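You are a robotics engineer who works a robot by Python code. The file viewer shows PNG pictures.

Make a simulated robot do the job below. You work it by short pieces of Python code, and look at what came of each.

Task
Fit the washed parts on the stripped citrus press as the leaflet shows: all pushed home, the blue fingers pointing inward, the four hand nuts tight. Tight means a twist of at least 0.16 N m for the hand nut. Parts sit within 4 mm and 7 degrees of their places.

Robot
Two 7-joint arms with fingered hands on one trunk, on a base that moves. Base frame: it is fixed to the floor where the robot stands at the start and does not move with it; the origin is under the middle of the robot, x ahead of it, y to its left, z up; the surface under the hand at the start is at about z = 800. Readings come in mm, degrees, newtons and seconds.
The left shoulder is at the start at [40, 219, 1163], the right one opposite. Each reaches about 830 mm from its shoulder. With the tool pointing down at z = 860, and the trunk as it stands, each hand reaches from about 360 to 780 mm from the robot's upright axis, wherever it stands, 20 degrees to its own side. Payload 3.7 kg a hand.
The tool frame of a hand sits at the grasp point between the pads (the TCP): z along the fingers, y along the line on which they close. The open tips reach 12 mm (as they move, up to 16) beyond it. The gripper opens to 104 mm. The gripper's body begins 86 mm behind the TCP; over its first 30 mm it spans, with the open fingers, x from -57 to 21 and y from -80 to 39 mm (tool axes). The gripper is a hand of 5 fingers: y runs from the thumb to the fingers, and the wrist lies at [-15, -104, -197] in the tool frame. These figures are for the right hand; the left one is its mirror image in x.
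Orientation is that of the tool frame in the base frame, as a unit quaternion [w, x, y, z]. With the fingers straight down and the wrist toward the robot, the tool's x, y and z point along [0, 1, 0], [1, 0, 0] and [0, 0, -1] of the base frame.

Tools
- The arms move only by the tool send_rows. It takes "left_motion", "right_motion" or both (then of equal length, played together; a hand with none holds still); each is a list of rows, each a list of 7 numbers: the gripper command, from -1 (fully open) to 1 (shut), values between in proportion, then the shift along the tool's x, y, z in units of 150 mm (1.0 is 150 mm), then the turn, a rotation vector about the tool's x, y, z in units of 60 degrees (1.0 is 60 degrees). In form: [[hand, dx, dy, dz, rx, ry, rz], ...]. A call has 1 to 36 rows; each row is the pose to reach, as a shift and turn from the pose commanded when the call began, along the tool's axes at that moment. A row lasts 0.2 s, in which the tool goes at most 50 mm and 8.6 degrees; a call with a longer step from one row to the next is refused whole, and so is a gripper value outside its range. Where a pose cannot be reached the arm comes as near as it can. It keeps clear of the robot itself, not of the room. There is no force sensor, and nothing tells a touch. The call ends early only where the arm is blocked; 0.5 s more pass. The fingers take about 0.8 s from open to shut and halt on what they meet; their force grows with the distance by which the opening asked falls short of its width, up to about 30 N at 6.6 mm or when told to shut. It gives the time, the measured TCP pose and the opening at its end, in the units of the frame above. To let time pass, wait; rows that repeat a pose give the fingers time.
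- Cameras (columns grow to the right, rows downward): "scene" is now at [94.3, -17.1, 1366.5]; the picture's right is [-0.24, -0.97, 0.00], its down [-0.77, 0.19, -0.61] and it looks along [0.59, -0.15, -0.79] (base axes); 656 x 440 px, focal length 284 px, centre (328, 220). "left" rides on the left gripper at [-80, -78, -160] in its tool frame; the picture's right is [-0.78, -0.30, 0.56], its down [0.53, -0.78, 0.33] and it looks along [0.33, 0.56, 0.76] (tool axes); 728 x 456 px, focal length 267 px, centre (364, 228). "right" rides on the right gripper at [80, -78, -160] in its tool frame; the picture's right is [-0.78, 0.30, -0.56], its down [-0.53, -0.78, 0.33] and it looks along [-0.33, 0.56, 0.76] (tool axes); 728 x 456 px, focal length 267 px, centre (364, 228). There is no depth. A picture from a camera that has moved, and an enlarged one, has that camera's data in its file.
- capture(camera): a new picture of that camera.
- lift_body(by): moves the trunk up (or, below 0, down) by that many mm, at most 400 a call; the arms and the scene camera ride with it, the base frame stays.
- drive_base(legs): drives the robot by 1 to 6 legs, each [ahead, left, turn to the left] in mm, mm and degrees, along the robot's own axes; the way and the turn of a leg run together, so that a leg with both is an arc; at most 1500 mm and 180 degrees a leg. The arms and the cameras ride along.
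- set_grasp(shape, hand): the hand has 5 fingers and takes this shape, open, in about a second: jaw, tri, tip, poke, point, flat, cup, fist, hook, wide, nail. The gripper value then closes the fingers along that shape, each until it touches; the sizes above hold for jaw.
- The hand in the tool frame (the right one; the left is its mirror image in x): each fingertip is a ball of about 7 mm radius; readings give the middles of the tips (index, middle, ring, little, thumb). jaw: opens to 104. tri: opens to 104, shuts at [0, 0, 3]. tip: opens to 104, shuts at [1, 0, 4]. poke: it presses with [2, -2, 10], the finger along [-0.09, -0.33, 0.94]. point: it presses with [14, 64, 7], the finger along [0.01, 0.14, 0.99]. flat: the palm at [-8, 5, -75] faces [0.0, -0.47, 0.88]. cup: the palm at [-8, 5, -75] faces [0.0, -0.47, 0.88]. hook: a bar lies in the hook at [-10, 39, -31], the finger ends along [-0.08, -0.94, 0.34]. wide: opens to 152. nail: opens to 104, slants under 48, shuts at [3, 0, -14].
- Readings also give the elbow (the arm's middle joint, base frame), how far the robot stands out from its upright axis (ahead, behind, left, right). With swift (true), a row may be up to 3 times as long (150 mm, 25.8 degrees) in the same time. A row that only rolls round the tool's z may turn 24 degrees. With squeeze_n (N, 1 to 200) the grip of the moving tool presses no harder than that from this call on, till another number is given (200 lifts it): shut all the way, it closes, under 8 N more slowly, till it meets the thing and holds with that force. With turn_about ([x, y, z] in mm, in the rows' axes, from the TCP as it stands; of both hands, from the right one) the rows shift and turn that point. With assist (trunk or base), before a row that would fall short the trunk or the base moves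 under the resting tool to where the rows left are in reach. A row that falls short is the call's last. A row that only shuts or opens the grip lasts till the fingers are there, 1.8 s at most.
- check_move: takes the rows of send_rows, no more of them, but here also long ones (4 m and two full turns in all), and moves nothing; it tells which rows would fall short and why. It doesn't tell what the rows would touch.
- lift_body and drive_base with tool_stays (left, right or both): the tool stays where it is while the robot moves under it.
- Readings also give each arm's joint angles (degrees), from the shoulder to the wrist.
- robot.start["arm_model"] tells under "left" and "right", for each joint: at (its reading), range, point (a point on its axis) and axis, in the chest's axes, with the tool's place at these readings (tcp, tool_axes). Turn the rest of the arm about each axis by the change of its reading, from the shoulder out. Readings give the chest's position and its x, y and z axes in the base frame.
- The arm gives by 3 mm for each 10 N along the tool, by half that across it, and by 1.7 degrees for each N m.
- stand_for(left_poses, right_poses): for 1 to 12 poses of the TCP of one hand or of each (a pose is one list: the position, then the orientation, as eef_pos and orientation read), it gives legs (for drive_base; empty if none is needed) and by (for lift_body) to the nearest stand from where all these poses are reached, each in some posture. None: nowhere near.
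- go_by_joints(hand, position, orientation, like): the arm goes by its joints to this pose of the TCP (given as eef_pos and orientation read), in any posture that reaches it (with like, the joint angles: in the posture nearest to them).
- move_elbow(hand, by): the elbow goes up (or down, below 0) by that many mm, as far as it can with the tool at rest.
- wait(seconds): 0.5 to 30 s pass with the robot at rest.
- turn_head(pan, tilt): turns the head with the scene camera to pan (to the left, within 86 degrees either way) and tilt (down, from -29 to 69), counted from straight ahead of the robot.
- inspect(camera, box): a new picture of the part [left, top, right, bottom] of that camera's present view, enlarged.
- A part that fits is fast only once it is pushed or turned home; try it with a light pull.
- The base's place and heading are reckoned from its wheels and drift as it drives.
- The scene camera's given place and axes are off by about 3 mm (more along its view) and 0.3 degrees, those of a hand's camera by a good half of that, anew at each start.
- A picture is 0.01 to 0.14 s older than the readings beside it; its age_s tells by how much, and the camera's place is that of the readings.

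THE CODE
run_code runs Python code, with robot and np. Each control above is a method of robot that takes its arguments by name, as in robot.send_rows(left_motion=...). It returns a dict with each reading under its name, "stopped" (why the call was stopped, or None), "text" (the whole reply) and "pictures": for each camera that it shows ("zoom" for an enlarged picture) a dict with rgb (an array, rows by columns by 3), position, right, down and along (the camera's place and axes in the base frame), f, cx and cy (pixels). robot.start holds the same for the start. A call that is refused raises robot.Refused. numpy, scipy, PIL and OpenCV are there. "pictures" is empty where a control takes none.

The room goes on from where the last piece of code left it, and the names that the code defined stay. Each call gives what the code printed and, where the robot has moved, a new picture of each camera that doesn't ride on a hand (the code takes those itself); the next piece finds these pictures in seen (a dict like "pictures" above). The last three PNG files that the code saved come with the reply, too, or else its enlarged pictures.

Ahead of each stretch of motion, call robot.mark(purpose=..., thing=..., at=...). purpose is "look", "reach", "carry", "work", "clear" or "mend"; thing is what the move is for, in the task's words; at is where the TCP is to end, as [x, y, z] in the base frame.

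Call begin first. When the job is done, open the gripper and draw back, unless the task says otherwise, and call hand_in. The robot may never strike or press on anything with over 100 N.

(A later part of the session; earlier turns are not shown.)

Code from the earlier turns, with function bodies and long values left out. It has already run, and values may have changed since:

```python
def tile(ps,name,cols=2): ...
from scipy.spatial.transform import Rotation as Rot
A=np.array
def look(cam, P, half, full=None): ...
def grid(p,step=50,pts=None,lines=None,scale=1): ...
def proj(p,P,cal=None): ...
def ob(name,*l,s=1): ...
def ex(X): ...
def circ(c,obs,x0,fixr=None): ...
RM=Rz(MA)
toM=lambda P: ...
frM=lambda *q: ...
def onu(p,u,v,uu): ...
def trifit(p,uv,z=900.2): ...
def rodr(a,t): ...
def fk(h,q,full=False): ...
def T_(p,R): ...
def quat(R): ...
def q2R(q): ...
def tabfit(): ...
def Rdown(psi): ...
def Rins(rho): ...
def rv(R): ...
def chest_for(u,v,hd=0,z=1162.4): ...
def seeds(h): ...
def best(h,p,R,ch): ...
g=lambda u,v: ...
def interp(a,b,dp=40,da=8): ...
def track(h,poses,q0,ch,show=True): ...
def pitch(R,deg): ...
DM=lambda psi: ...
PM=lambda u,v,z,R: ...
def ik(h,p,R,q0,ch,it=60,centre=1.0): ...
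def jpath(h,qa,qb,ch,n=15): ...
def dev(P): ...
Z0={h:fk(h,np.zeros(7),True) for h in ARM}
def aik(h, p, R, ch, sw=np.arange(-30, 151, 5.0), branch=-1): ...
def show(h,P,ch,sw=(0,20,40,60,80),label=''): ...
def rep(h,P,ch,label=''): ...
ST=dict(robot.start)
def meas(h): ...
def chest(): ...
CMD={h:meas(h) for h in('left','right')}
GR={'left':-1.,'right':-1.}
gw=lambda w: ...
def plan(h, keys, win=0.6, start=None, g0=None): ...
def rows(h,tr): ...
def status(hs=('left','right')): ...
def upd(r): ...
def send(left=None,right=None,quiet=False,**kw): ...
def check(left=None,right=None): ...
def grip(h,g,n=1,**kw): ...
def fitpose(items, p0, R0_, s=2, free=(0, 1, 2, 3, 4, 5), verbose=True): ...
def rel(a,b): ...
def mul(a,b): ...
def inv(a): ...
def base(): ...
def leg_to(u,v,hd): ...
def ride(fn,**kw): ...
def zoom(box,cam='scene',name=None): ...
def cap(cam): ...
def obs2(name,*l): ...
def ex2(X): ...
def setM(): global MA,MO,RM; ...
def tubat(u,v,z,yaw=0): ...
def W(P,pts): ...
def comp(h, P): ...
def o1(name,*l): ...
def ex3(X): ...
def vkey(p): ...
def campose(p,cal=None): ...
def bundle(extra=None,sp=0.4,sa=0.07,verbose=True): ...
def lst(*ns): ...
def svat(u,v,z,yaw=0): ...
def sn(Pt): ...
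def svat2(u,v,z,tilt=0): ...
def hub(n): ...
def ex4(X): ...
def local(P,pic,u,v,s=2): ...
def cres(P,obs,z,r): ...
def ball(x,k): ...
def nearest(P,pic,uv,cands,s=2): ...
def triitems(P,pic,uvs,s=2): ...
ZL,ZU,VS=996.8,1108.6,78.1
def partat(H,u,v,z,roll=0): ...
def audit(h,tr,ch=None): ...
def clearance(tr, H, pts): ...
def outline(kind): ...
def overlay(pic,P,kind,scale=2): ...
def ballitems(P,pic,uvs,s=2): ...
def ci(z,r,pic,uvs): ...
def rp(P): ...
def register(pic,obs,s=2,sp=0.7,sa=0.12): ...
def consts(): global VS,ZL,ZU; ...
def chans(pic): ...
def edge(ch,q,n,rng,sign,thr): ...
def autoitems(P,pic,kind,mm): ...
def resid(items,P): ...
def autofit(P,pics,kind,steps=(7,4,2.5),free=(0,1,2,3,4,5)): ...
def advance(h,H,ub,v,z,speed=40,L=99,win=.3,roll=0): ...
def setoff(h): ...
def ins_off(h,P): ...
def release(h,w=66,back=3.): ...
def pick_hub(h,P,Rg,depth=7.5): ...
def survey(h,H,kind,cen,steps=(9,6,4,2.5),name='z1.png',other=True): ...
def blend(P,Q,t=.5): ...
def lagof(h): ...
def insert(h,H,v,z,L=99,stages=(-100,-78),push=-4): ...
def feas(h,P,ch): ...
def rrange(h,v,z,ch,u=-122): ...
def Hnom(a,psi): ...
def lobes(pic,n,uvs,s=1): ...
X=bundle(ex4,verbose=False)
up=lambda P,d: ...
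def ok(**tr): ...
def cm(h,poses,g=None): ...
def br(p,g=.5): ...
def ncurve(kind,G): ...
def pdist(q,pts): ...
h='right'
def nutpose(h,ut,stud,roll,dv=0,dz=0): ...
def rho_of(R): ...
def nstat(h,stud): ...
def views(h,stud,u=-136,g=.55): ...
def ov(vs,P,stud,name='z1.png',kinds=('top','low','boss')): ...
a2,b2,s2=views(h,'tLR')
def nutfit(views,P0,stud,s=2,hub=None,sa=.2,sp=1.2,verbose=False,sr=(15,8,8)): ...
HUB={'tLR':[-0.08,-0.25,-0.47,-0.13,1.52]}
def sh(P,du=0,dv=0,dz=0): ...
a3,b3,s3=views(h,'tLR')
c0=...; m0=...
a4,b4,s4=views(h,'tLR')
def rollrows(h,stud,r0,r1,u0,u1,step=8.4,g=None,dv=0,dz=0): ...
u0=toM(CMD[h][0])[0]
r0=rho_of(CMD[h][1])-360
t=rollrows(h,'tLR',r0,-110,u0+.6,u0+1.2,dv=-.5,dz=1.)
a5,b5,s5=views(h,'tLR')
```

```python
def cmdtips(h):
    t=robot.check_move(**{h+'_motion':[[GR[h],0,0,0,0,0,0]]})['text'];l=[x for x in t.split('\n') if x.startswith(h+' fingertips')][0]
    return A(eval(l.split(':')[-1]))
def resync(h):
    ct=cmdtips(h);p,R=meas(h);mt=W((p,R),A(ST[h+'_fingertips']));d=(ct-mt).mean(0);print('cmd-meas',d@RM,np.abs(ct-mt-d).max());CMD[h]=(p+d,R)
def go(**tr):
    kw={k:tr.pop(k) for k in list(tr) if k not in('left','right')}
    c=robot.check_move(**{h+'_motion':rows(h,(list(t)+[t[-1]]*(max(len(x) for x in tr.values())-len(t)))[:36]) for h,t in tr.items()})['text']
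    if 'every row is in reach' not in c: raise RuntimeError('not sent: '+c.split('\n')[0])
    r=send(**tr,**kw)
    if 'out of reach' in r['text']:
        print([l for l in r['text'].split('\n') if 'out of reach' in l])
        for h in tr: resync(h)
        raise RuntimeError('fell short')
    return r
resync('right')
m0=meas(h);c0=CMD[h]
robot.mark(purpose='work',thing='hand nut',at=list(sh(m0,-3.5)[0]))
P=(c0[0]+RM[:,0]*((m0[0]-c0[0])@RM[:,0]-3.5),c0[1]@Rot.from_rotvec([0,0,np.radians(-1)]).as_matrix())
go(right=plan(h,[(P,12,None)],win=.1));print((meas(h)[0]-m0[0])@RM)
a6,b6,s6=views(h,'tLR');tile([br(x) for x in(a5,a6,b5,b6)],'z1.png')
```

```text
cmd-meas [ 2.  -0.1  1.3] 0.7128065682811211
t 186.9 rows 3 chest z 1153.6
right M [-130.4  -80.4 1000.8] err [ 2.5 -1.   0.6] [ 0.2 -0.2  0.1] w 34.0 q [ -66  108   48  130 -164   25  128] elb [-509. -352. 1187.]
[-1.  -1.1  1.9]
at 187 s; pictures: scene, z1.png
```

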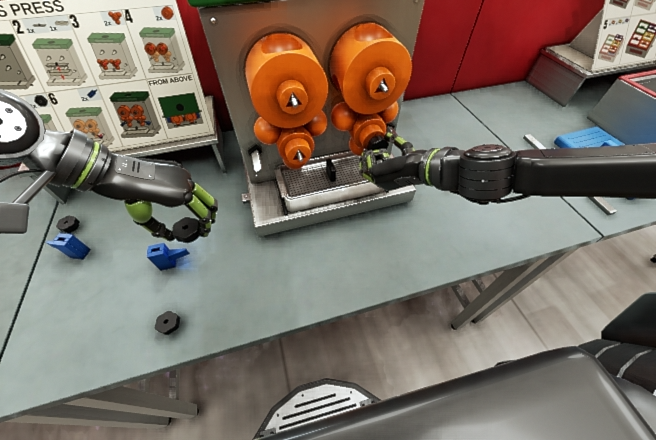

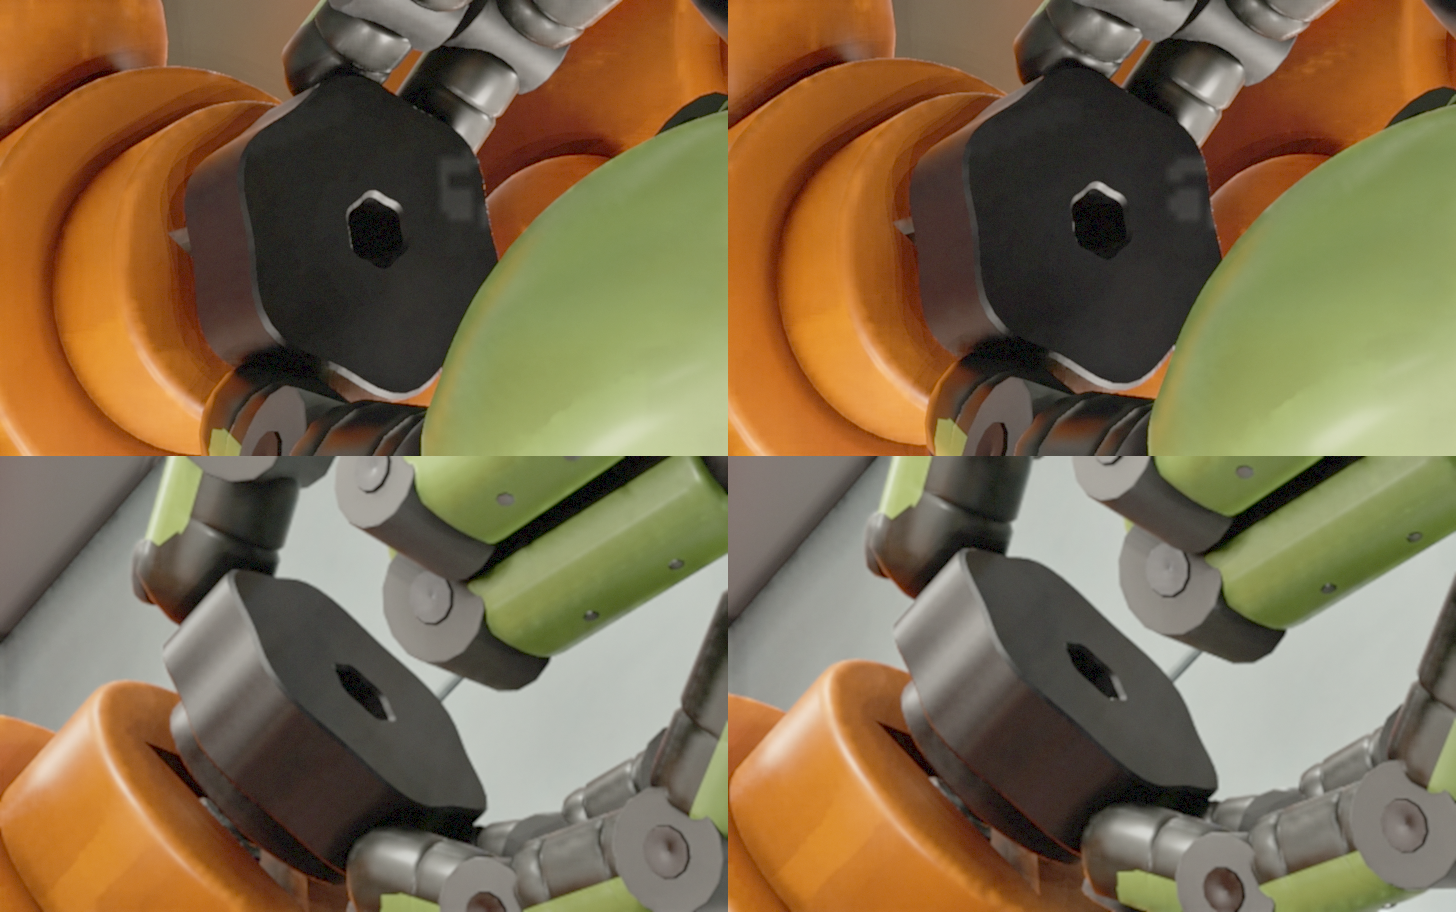

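```python
tcp0,R0_,P0_,W0=Z0['right'];S_,E_,W_=P0_[1],P0_[3],P0_[5]
la=np.linalg.norm((E_-S_)*[1,0,1]);lb=np.linalg.norm((W_-E_)*[1,0,1]);print(la,lb,S_,E_,W_,tcp0)
def wristc(h,P,ch=None):
    ch=ch or chest();tcp0,R0_,P0_,W0=Z0[h];pc=(P[0]-ch[0])@ch[1];Rh=ch[1].T@P[1]@R0_.T
    return pc-Rh@(tcp0-P0_[5])-P0_[1]
for u in (-130,-160,-180,-200):
    print(u,[(r,round(max(x[1][1] for x in aik('right',frM(u,-VS,ZL),Rins(r),chest(),np.arange(60,130,2.))),1),round(np.linalg.norm(wristc('right',(frM(u,-VS,ZL),Rins(r)))-[0,-la,0])-lb)) for r in(-170,-150,-137,-120,-100,-80)])
m0=meas(h)
for rr in (-137,-145,-160):
  for u in(-170,-185):
    print(rr,u,cm(h,[(frM(u,-VS,ZL),Rins(rr))]))
```

```text
317.8773048195542 293.4877294367947 [  38.5 -220.     0.4] [  58.9 -219.8 -316.8] [  39.4 -219.7 -609.7] [   4.4 -204.5 -830. ]
-130 [(-170, np.float64(65.8), 117), (-150, np.float64(72.2), 93), (-137, np.float64(75.4), 82), (-120, np.float64(77.9), 73), (-100, np.float64(78.5), 73), (-80, np.float64(76.7), 84)]
-160 [(-170, np.float64(69.0), 96), (-150, np.float64(76.1), 71), (-137, np.float64(79.6), 59), (-120, np.float64(82.4), 50), (-100, np.float64(82.8), 50), (-80, np.float64(80.8), 62)]
-180 [(-170, np.float64(71.1), 83), (-150, np.float64(78.8), 58), (-137, np.float64(82.5), 45), (-120, np.float64(85.3), 35), (-100, np.float64(85.8), 35), (-80, np.float64(83.5), 47)]
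-200 [(-170, np.float64(73.1), 71), (-150, np.float64(81.6), 44), (-137, np.float64(85.5), 31), (-120, np.float64(88.5), 21), (-100, np.float64(88.8), 21), (-80, np.float64(86.2), 34)]
-137 -170 every row is in reach
-137 -185 every row is in reach
-145 -170 every row is in reach
-145 -185 every row is in reach
-160 -170 every row is in reach
-160 -185 every row is in reach
at 187 s; pictures: scene
```

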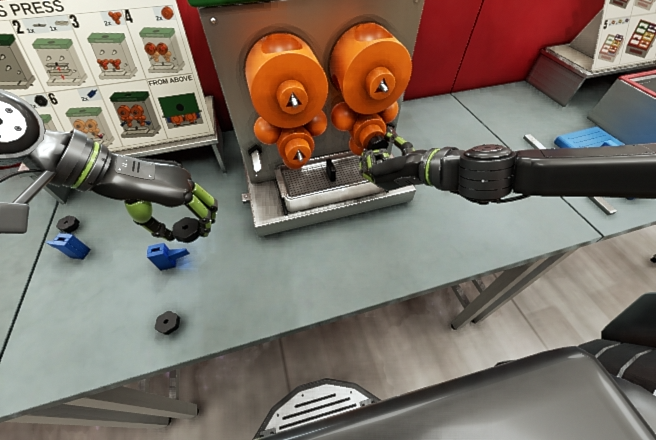

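```python
best=max(((max(x[1][1] for x in aik('right',frM(-190,v,ZL),Rins(-137),chest(),np.arange(70,110,.25))),v) for v in np.arange(-140,-78,1.)));print(best)
vb=best[1];m0=meas(h)
Pb=(frM(-190,vb,ZL),Rins(-138))
Pr=(frM(-130.2,-79,999.5),CMD[h][1])
t=[(gw(54),*Pr)]*2+plan(h,[(sh(Pr,-26),110,gw(54)),(Pb,130,gw(54))],win=.3,start=Pr,g0=gw(54))
robot.mark(purpose='clear',thing='hand nut',at=list(Pb[0]))
go(right=t)
robot.mark(purpose='mend',thing='hand nut',at=list(Pb[0]))
cl=CMD['left'];cr=CMD['right']
r=upd(robot.move_elbow(hand='right',by=-240));print(r['stopped'],r['time']);status();print([l for l in r['text'].split('\n') if 'elbow' in l])
```

```text
(np.float64(89.96272275650378), np.float64(-112.0))
t 188.8 rows 7 chest z 1153.7
right M [-190.4 -113.6  999.4] err [-0.4 -1.6  0.7] [0.3 0.1 0. ] w 54.0 q [ -57   90   40  138 -151   24  104] elb [-601. -370. 1150.]
None 189.3
left M [-235.4  285.2  999.8] err [-0.4  0.2 -0.2] [ 0.1 -0.2  0. ] w 33.5 q [-46 134  43 114 144 -41 -54] elb [-401.  599. 1300.]
right M [-190.2 -113.9  999.5] err [-0.2 -1.9  0.8] [ 0.4  0.1 -0. ] w 54.0 q [ -57   90   40  138 -151   25  104] elb [-599. -367. 1150.]
['left_elbow: [273.6, 325.6, 1299.5]', 'right_elbow: [-108.5, -583.1, 1149.5]']
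at 189 s; pictures: scene
```

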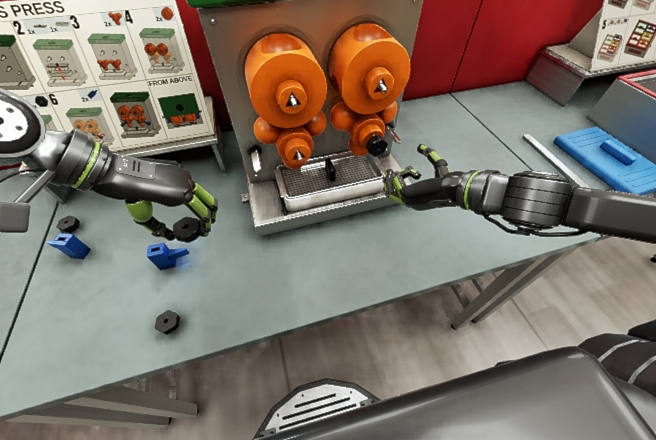

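```python
qa=A(ST['right_joint angles']);ch=chest()
done=False
for rho,u,sw,brn in ((-180,-165,50,1),(-165,-170,45,1),(-140,-175,45,1)):
    P=(frM(u,-VS-5,ZL),Rins(rho))
    t,q,m,e=aik('right',*P,ch,A([float(sw)]),branch=brn)[0];print(rho,q.round(),m,e.round(),jpath('right',qa,q,ch,6).round().tolist())
    try:
        robot.mark(purpose='reach',thing='hand nut',at=list(P[0]))
        r=ride(robot.go_by_joints,hand='right',position=list(P[0]),orientation=list(quat(P[1])),like=list(q));done=True;break
    except robot.Refused as e: print(e)
print(done)
```

```text
-180 [  24.   44.  -26.  140. -159.   90.   46.] 4.194550058985726 [-503. -273.  948.] [[-191.0, -116.0, 1001.0], [-193.0, -182.0, 1000.0], [-198.0, -211.0, 990.0], [-193.0, -199.0, 978.0], [-179.0, -152.0, 979.0], [-165.0, -83.0, 999.0]]
None t 193.0 base [-635.4  167.     0. ] -2.516143188225964 chest z 1154.2
left M [-235.4  285.8  999.6] err [0. 0. 0.] [0. 0. 0.] w 33.5 q [-47 133  43 114 143 -41 -53] elb [-402.  599. 1301.]
right M [-166.   -84.2  998.8] err [0. 0. 0.] [0. 0. 0.] w 54.0 q [  39   58  -46  140 -155   83   62] elb [-493. -319. 1025.]
True
at 193 s; pictures: scene
```

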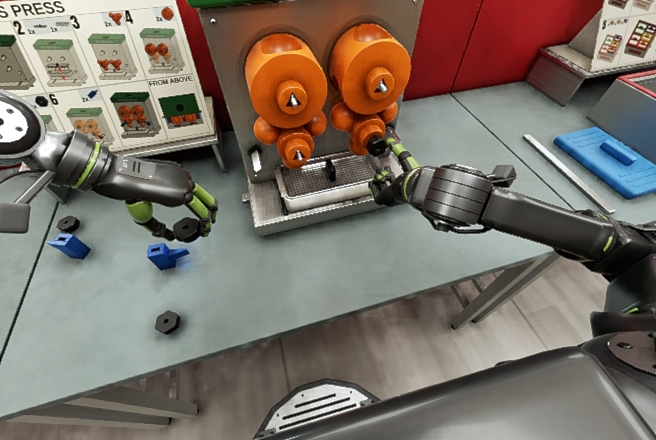

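```python
resync('right');resync('left')
for r0 in (-198,-188,-180):
  for r1 in (160,):
    rs=np.arange(r0,r1+1,12.)
    print(r0,cm(h,[(frM(-130,-VS,ZL),Rins(r)) for r in rs]).replace('right hand would fall short:','')[:230],rs[-12:])
a7,b7,s7=views(h,'tLR',u=-125)
Pg=(frM(-133.5,-VS,ZL),Rins(-137.5))
ov((a7,b7,s7),Pg,'tLR')
```

```text
cmd-meas [1.1 1.  0.2] 0.9156512760171154
cmd-meas [ 1.2 -0.8 -0.5] 0.5854449256663841
-198  row 18, 19, 20, 21, 22, 23, 24, 25 (row 18: joint 3, 6 at its end (1 is at the shoulder); short by 2.0 mm and 88.0 degrees; another posture of the arm reaches the last pose; with assist the robot looks for a place from which the  [ 18.  30.  42.  54.  66.  78.  90. 102. 114. 126. 138. 150.]
-188  row 17, 18, 19, 20, 21, 22, 23, 24 (row 17: joint 3, 6 at its end (1 is at the shoulder); short by 1.0 mm and 90.0 degrees; another posture of the arm reaches the last pose; with assist the robot looks for a place from which the  [ 28.  40.  52.  64.  76.  88. 100. 112. 124. 136. 148. 160.]
-180  row 16, 17, 18, 19, 20, 21, 22, 23, 24 (row 16: joint 3, 6 at its end (1 is at the shoulder); short by 2.0 mm and 94.0 degrees; another posture of the arm reaches the last pose; with assist the robot looks for a place from which  [ 24.  36.  48.  60.  72.  84.  96. 108. 120. 132. 144. 156.]
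at 193 s; pictures: scene, z1.png
```

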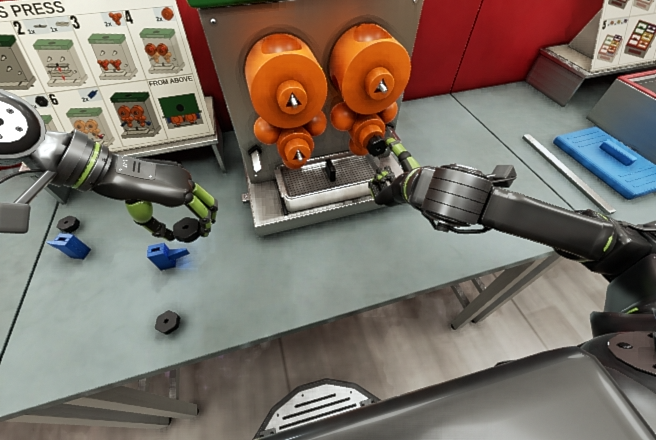

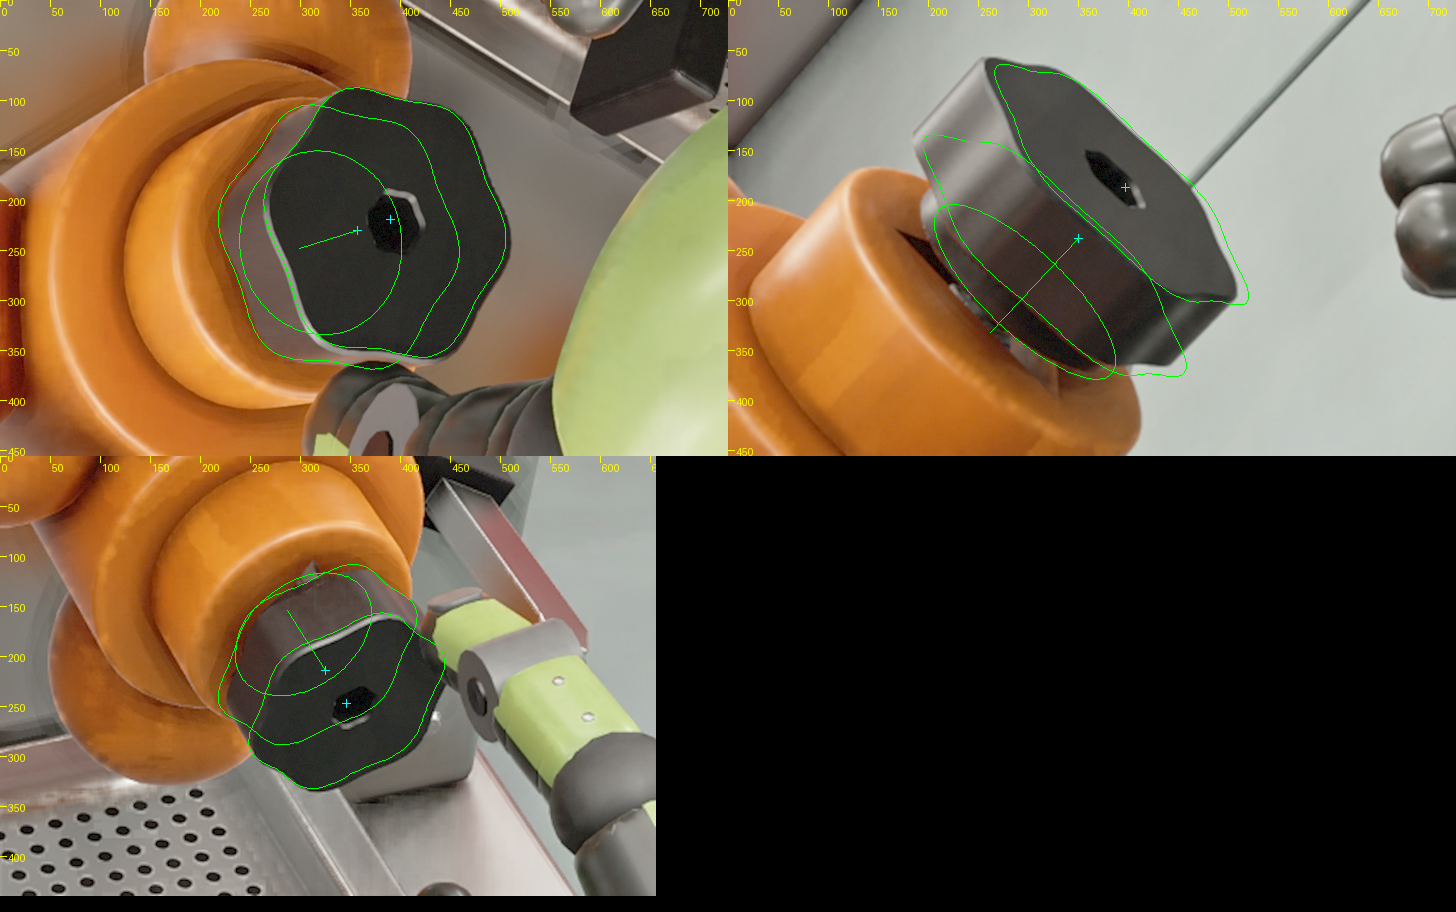

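```python
def rows(h,tr):
    p0,R0_=CMD[h];out=[];prev=np.zeros(3)
    for g,p,R in tr:
        w=rv(R0_.T@R);n=np.linalg.norm(w)
        if n>1e-6:
            w=min((w/n*(n+2*np.pi*k) for k in(-2,-1,0,1)),key=lambda x:np.linalg.norm(x-prev))
        prev=w;out.append([g,*((p-p0)@R0_/150).tolist(),*(np.degrees(w)/60).tolist()])
    return out
for r0 in (-258,-228,-198,-180):
    rs=np.arange(r0,165,12.)
    t=cm(h,[(frM(-130,-VS,ZL),Rins(r)) for r in rs]).replace('right hand would fall short:','');print(r0,t[:300])
    import re
    m=re.search(r'row (\d+)',t)
    if m: print('  first short at',rs[int(m.group(1))-1])
```

```text
-258 every row is in reach
-228 every row is in reach
-198 every row is in reach
-180 every row is in reach
at 193 s; pictures: scene
```

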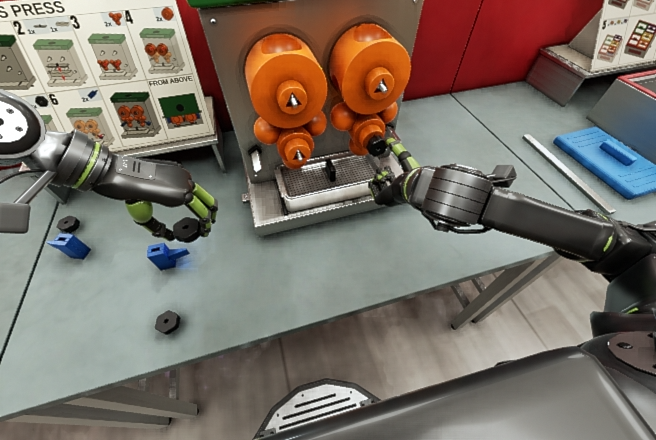

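```python
def spin(h,deg,step=16.,g=None,P=None):
    p,R=P or CMD[h];n=int(np.ceil(abs(deg)/step));g=GR[h] if g is None else g
    return [(g,p,R@Rot.from_rotvec([0,0,np.radians(deg*t)]).as_matrix()) for t in np.arange(1,n+1)/n]
Pg=(frM(-129.6,-VS,ZL+.3),Rins(-197))
robot.mark(purpose='reach',thing='hand nut',at=list(Pg[0]))
go(right=plan(h,[(Pg,80,gw(52))],win=.3))
go(right=[(1.,*CMD[h])],squeeze_n=15);print(ST['right_fingertips'])
robot.mark(purpose='work',thing='hand nut',at=list(Pg[0]))
go(right=spin(h,150,15));print(ST['right_fingertips'])
a8,b8,s8=views(h,'tLR',u=-125);tile([br(x) for x in(a7,a8,b7,b8)],'z1.png')
```

```text
t 194.2 rows 4 chest z 1153.3
right M [-130.1  -76.8  998.3] err [-0.5  1.2 -0.7] [0.4 0.  0.4] w 52.5 q [  47   50  -54  132 -164   93   50] elb [-444. -288. 1010.]
t 195.9 rows 1 chest z 1153.2
right M [-130.4  -76.7  998.2] err [-0.8  1.4 -0.8] [0.4 0.1 0.3] w 33.2 q [  47   50  -54  132 -164   93   50] elb [-444. -288. 1010.]
[[9.0, 22.8, 4.7], [-8.9, 21.1, 3.4], [-25.5, -6.8, -61.2], [-35.4, -7.9, -66.0], [-0.9, -27.4, 3.6]]
t 198.3 rows 10 chest z 1153.3
right M [-128.8  -79.2 1001.2] err [ 0.8 -1.1  2.2] [ 0.1 -0.4  0. ] w 32.0 q [  15   63  -42  113 -111  -36  112] elb [-562. -327. 1008.]
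[[9.0, 22.8, 4.7], [-8.9, 21.1, 3.4], [-24.6, -4.4, -65.8], [-37.0, -5.4, -70.8], [-0.5, -26.0, 3.4]]
at 198 s; pictures: scene, z1.png
```

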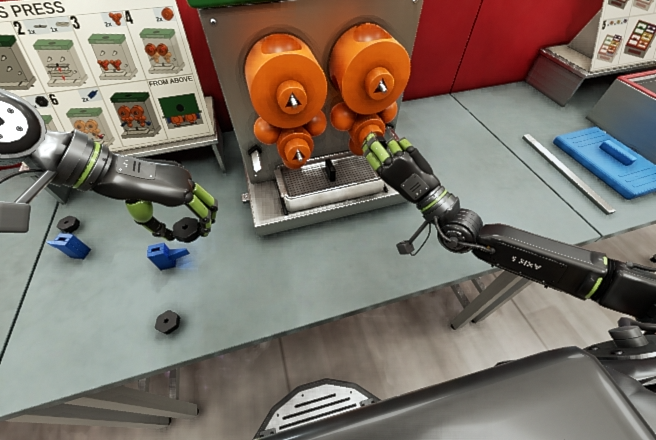

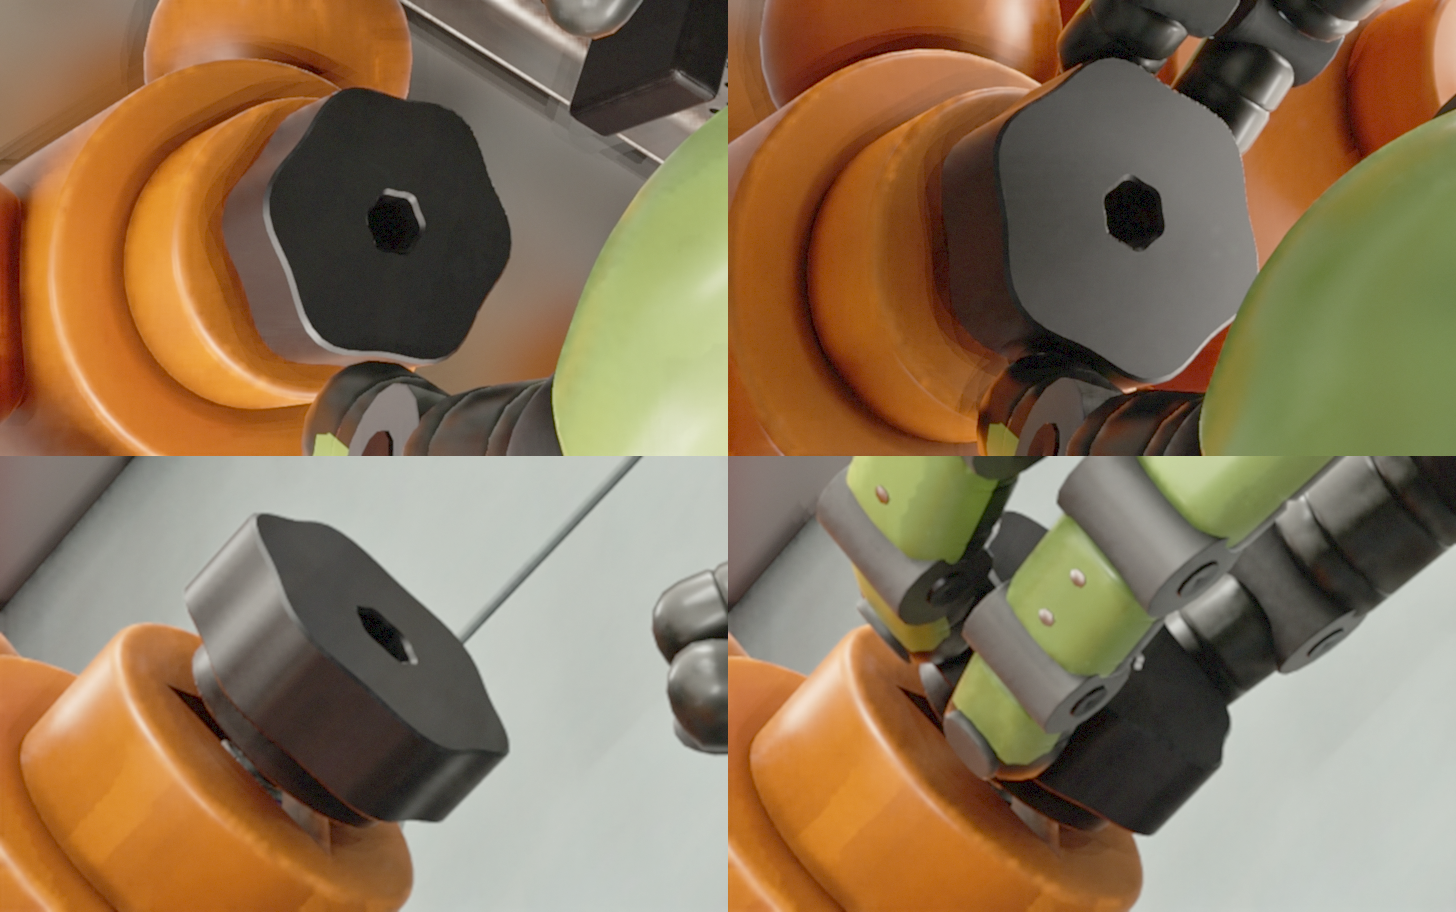

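```python
go(right=spin(h,150,17));print(ST['right_fingertips'])
a9,b9,s9=views(h,'tLR',u=-125);tile([br(x) for x in(a9,s9,b7,b9)],'z1.png')
```

```text
t 200.5 rows 9 chest z 1153.0
right M [-127.5  -78.   997.1] err [ 2.1  0.  -1.9] [ 0.3  0.  -0.2] w 31.9 q [ 10  10 -27 124 -54 -79 151] elb [-539. -100.  843.]
[[9.0, 22.8, 4.7], [-8.9, 21.1, 3.4], [-24.6, -4.4, -65.8], [-37.0, -5.4, -70.8], [-0.5, -26.0, 2.4]]
at 200 s; pictures: scene, z1.png
```

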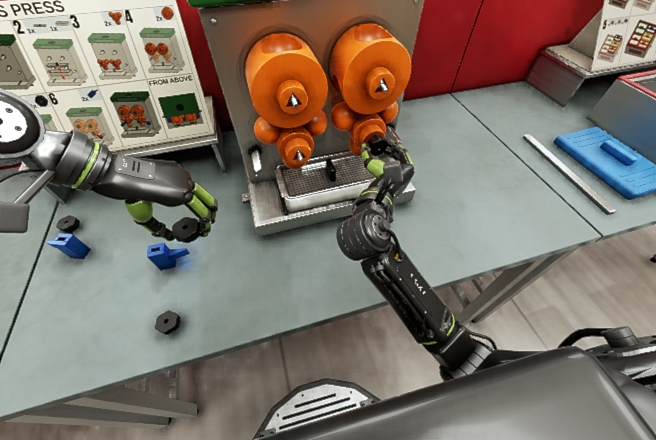

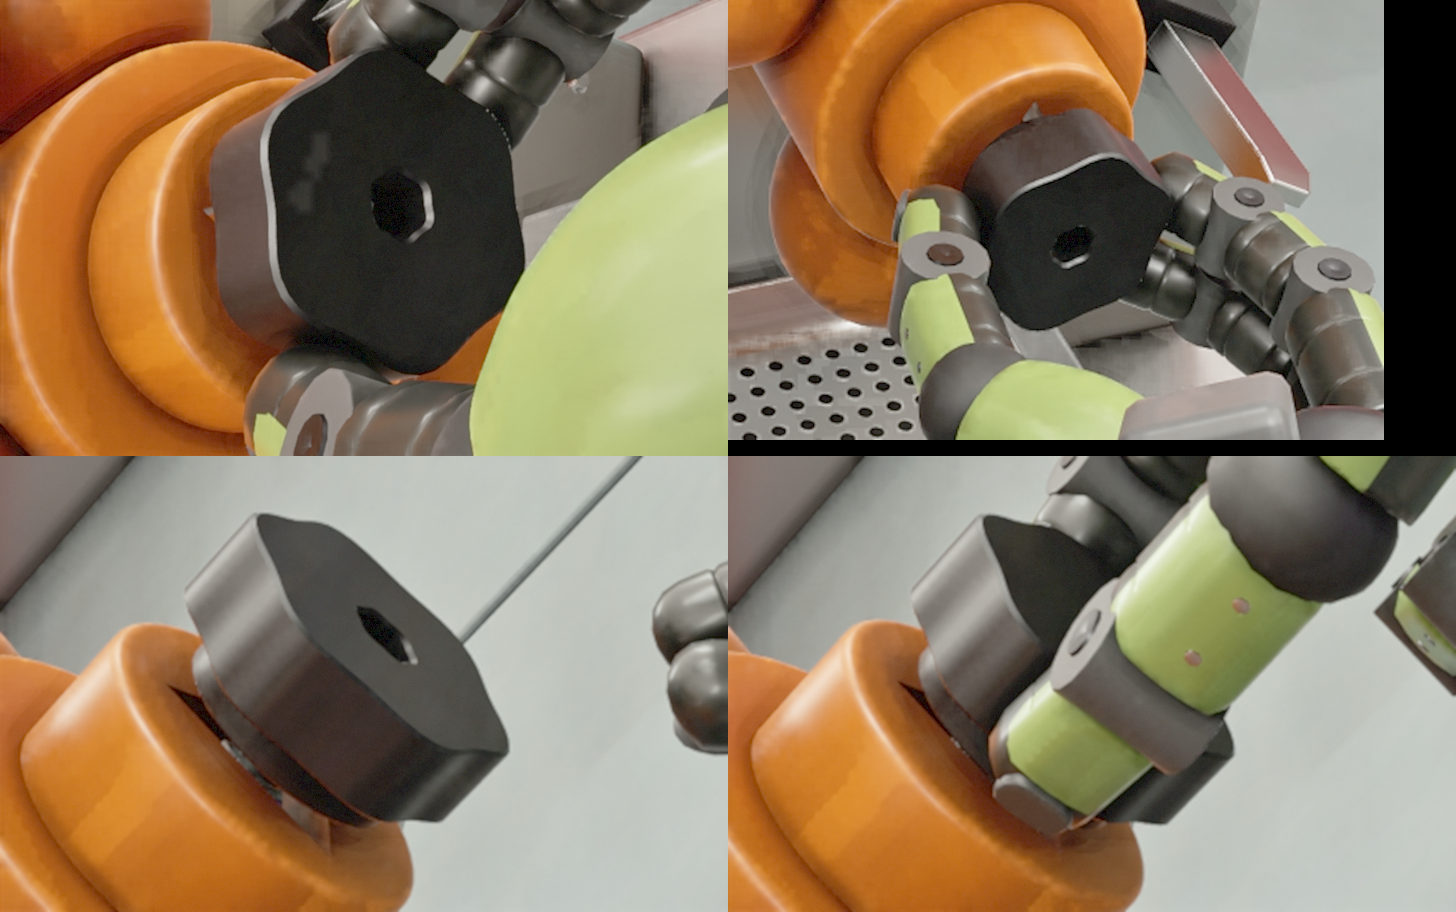

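```python
def back(h,deg,du=0,dv=0,dz=0,w=60,step=23.5):
    P=CMD[h]
    t=[(gw(w),*P)]*1+spin(h,-deg,step,g=gw(w))
    if du or dv or dz: t+=[(gw(w-8),*sh(t[-1][1:],du,dv,dz))]
    go(**{h:t})
def stroke(h,deg,sq=15,step=21):
    go(**{h:[(1.,*CMD[h])]},squeeze_n=sq,quiet=True);print('grip',ST[h+'_width'],A(ST[h+'_fingertips'])[[0,1,4]].tolist())
    go(**{h:spin(h,deg,step)});print('end ',A(ST[h+'_fingertips'])[[0,1,4]].tolist())
robot.mark(purpose='work',thing='hand nut',at=list(sh(CMD[h],1.3)[0]))
go(right=[(gw(60),*CMD[h])],quiet=True);print(ST['time'],ST['right_width'])
t=spin(h,-300,23.5);t+=[(gw(52),*sh(t[-1][1:],1.3,-.8,.4))]
go(right=t)
a10,b10,s10=views(h,'tLR',u=-125);tile([br(x) for x in(a10,s10,b7,b10)],'z1.png')
```

```text
202.0 60.9
t 206.0 rows 14 chest z 1153.1
right M [-127.6  -79.2  998.3] err [ 0.7 -0.3 -1.1] [0.3 0.2 0.2] w 50.3 q [  47   50  -54  132 -163   93   50] elb [-450. -291. 1013.]
at 206 s; pictures: scene, z1.png
```

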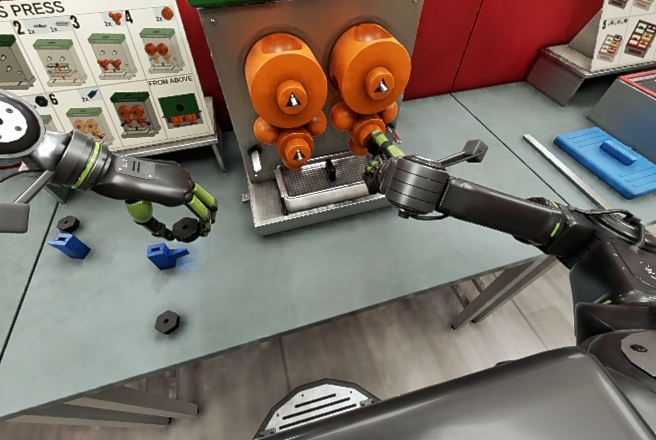

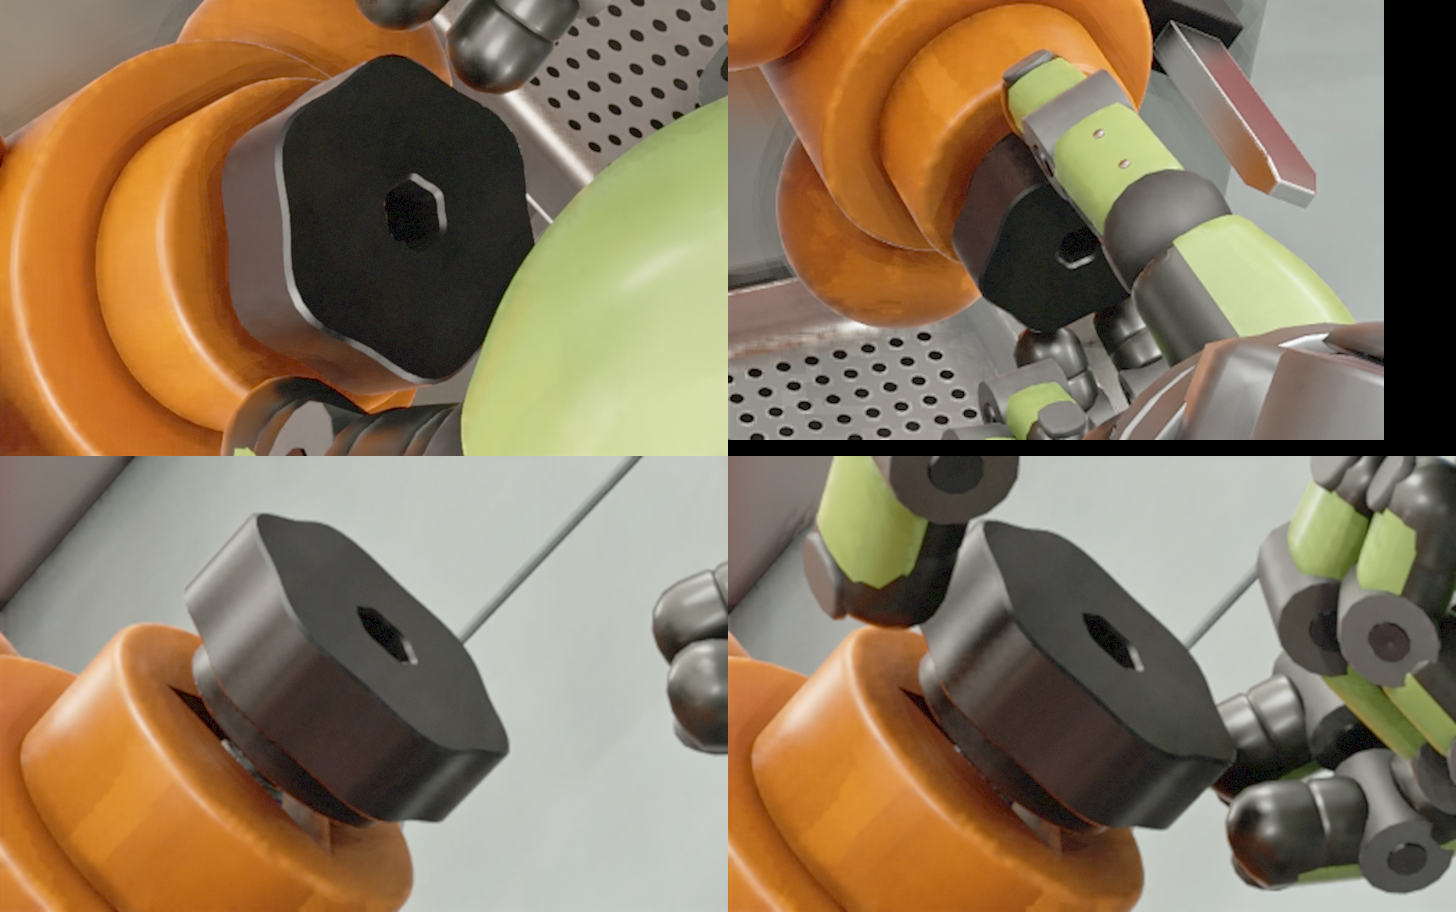

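```python
def back(h,deg,du=0,dv=0,dz=0,w=60,step=23.5):
    go(**{h:[(gw(w),*CMD[h])]},quiet=True)
    t=spin(h,-deg,step)
    t+=[(gw(w-8),*sh(t[-1][1:],du,dv,dz))]
    go(**{h:t})
stroke(h,300,12)
a11,b11,s11=views(h,'tLR',u=-125)
back(h,300,du=.7)
a12,b12,s12=views(h,'tLR',u=-125);tile([br(x) for x in(a11,a12,b10,b12)],'z1.png')
```

```text
grip 34.0 [[9.1, 22.8, 3.4], [-8.6, 23.1, 3.8], [0.2, -28.8, 2.5]]
t 211.1 rows 15 chest z 1154.3
right M [-127.7  -79.   999. ] err [ 0.6 -0.1 -0.4] [ 0.7 -0.2 -0.1] w 32.4 q [ 10  10 -26 124 -54 -78 151] elb [-535. -101.  849.]
end  [[10.1, 21.8, 3.9], [-8.6, 22.5, 4.2], [0.8, -26.9, 3.6]]
t 217.0 rows 14 chest z 1151.2
right M [-128.2  -79.4  998.2] err [-0.6 -0.5 -1.2] [ 0.1 -0.1  0. ] w 51.4 q [  46   49  -52  132 -164   93   48] elb [-450. -288. 1006.]
at 217 s; pictures: scene, z1.png
```

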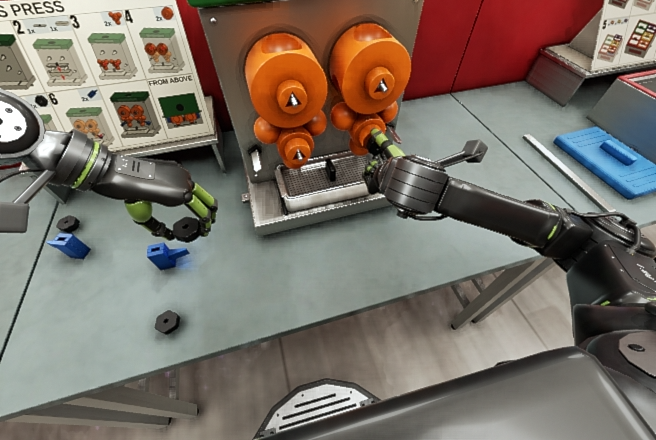

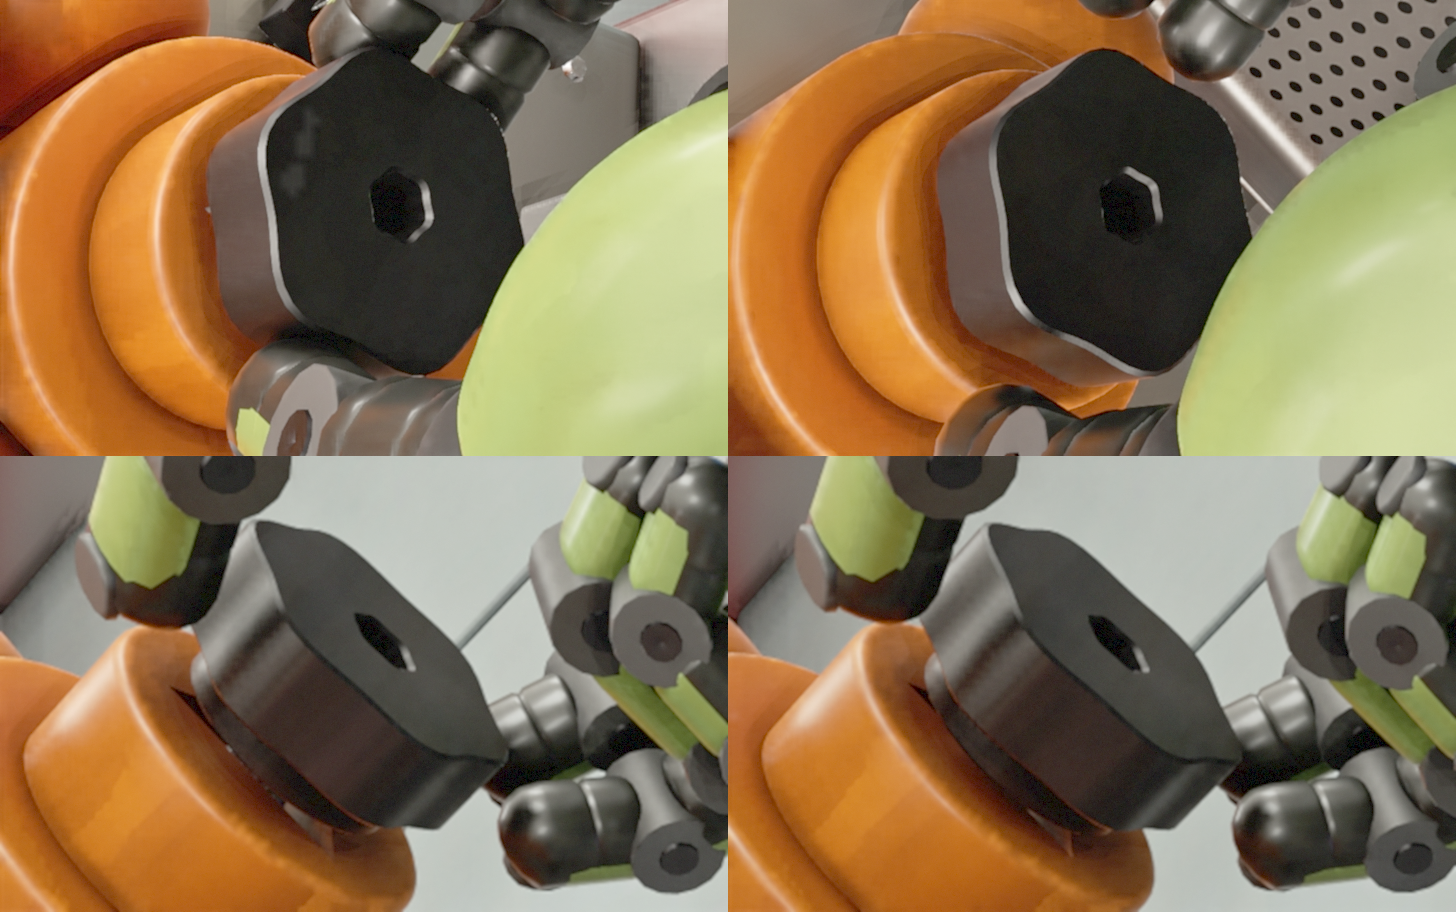

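```python
bz=look('left',frM(-115,-VS,ZL),22);grid(br(bz,.5),scale=2).save('z1.png')
```

```text
at 217 s; pictures: z1.png
```

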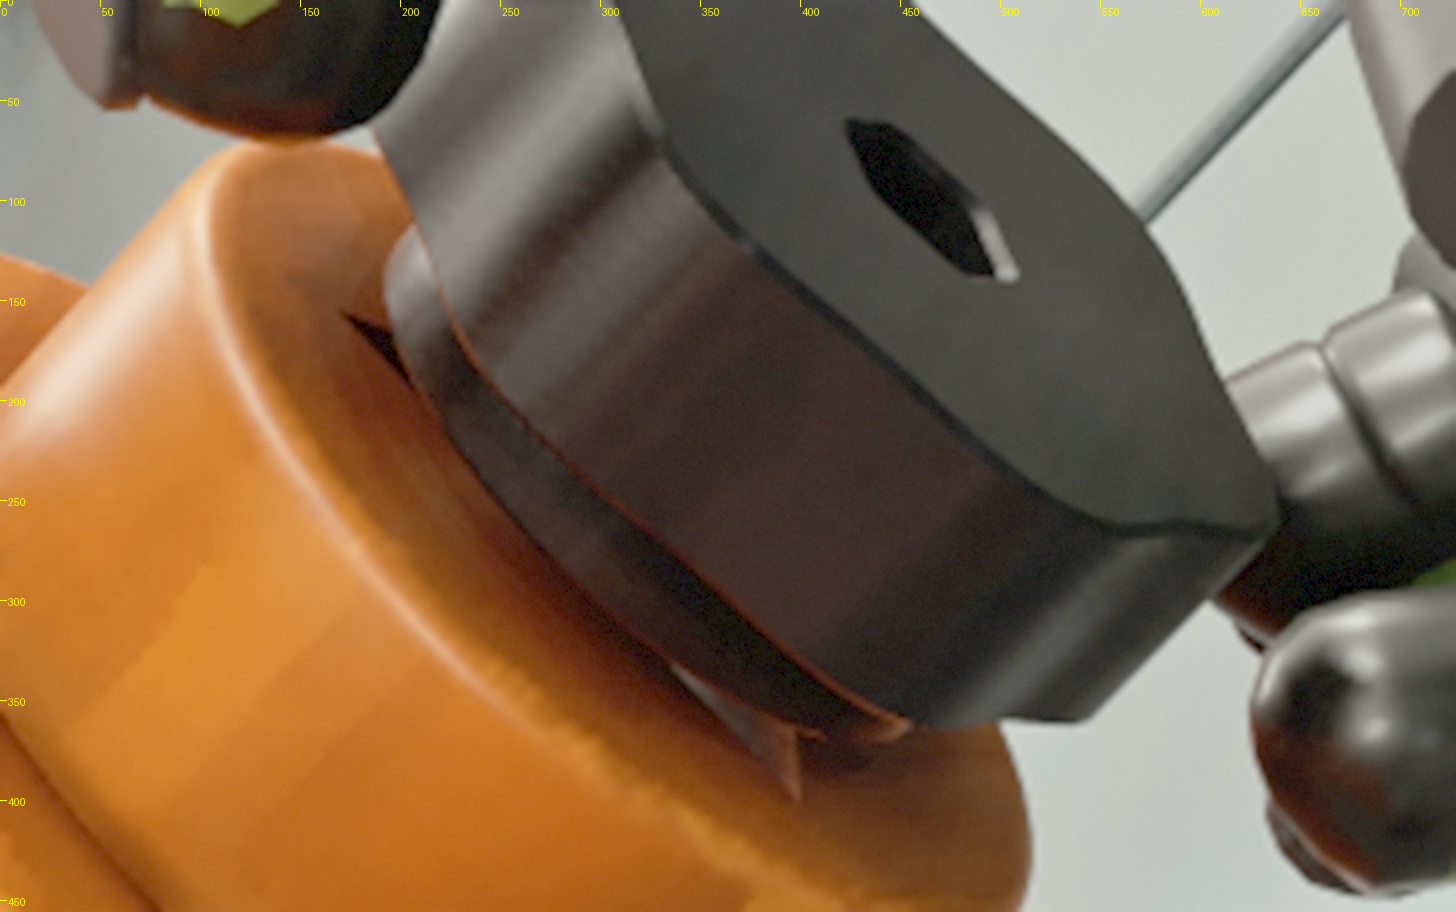

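```python
def hubpt(stud,k):
    hb=HUB[stud];an=np.radians({'apex':0,'br':120,'bl':240}[k]+hb[3]);return X[stud]+RM@(A([15.5,0,0])+hb[:3])+(15+hb[4])*(np.cos(an)*A([0,0,1])-np.sin(an)*RM[:,1])
def gap(pic,stud,c,s=2,**k):
    d=np.mean([A(uv)/s-proj(pic,hubpt(stud,n)) for n,uv in k.items()],0);print([np.round(A(uv)/s-proj(pic,hubpt(stud,n))-d,1).tolist() for n,uv in k.items()])
    us=np.arange(-20,2,.02);q=proj(pic,X[stud]+np.outer(us,RM[:,0]))+d;e=np.linalg.norm(q-A(c)/s,axis=1);i=e.argmin()
    print('top at %.2f from tip, gap %.2f, miss %.1f px'%(us[i],15.5+HUB[stud][0]-us[i]-22,e[i]));return us[i]
gap(bz,'tLR',(932,200),apex=(341,311),bl=(799,800))
```

```text
[[-0.3, -1.4], [0.3, 1.4]]
top at -8.80 from tip, gap 2.22, miss 4.1 px
at 217 s; pictures: none, as the robot has not moved
```

```python
stroke(h,300,10)
a13,b13,s13=views(h,'tLR',u=-125);tile([br(x) for x in(a11,a13,b11,b13)],'z1.png')
```

```text
grip 35.6 [[9.5, 23.4, 3.5], [-9.0, 23.3, 3.9], [0.2, -27.1, 2.3]]
t 222.1 rows 15 chest z 1154.3
right M [-127.3  -79.4  999.4] err [ 0.3 -0.6 -0. ] [ 0.4  0.1 -0.4] w 34.0 q [ 11  12 -27 124 -53 -80 151] elb [-533. -110.  850.]
end  [[9.3, 22.3, 3.6], [-8.3, 22.6, 3.0], [0.2, -27.1, 2.3]]
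at 222 s; pictures: scene, z1.png
```

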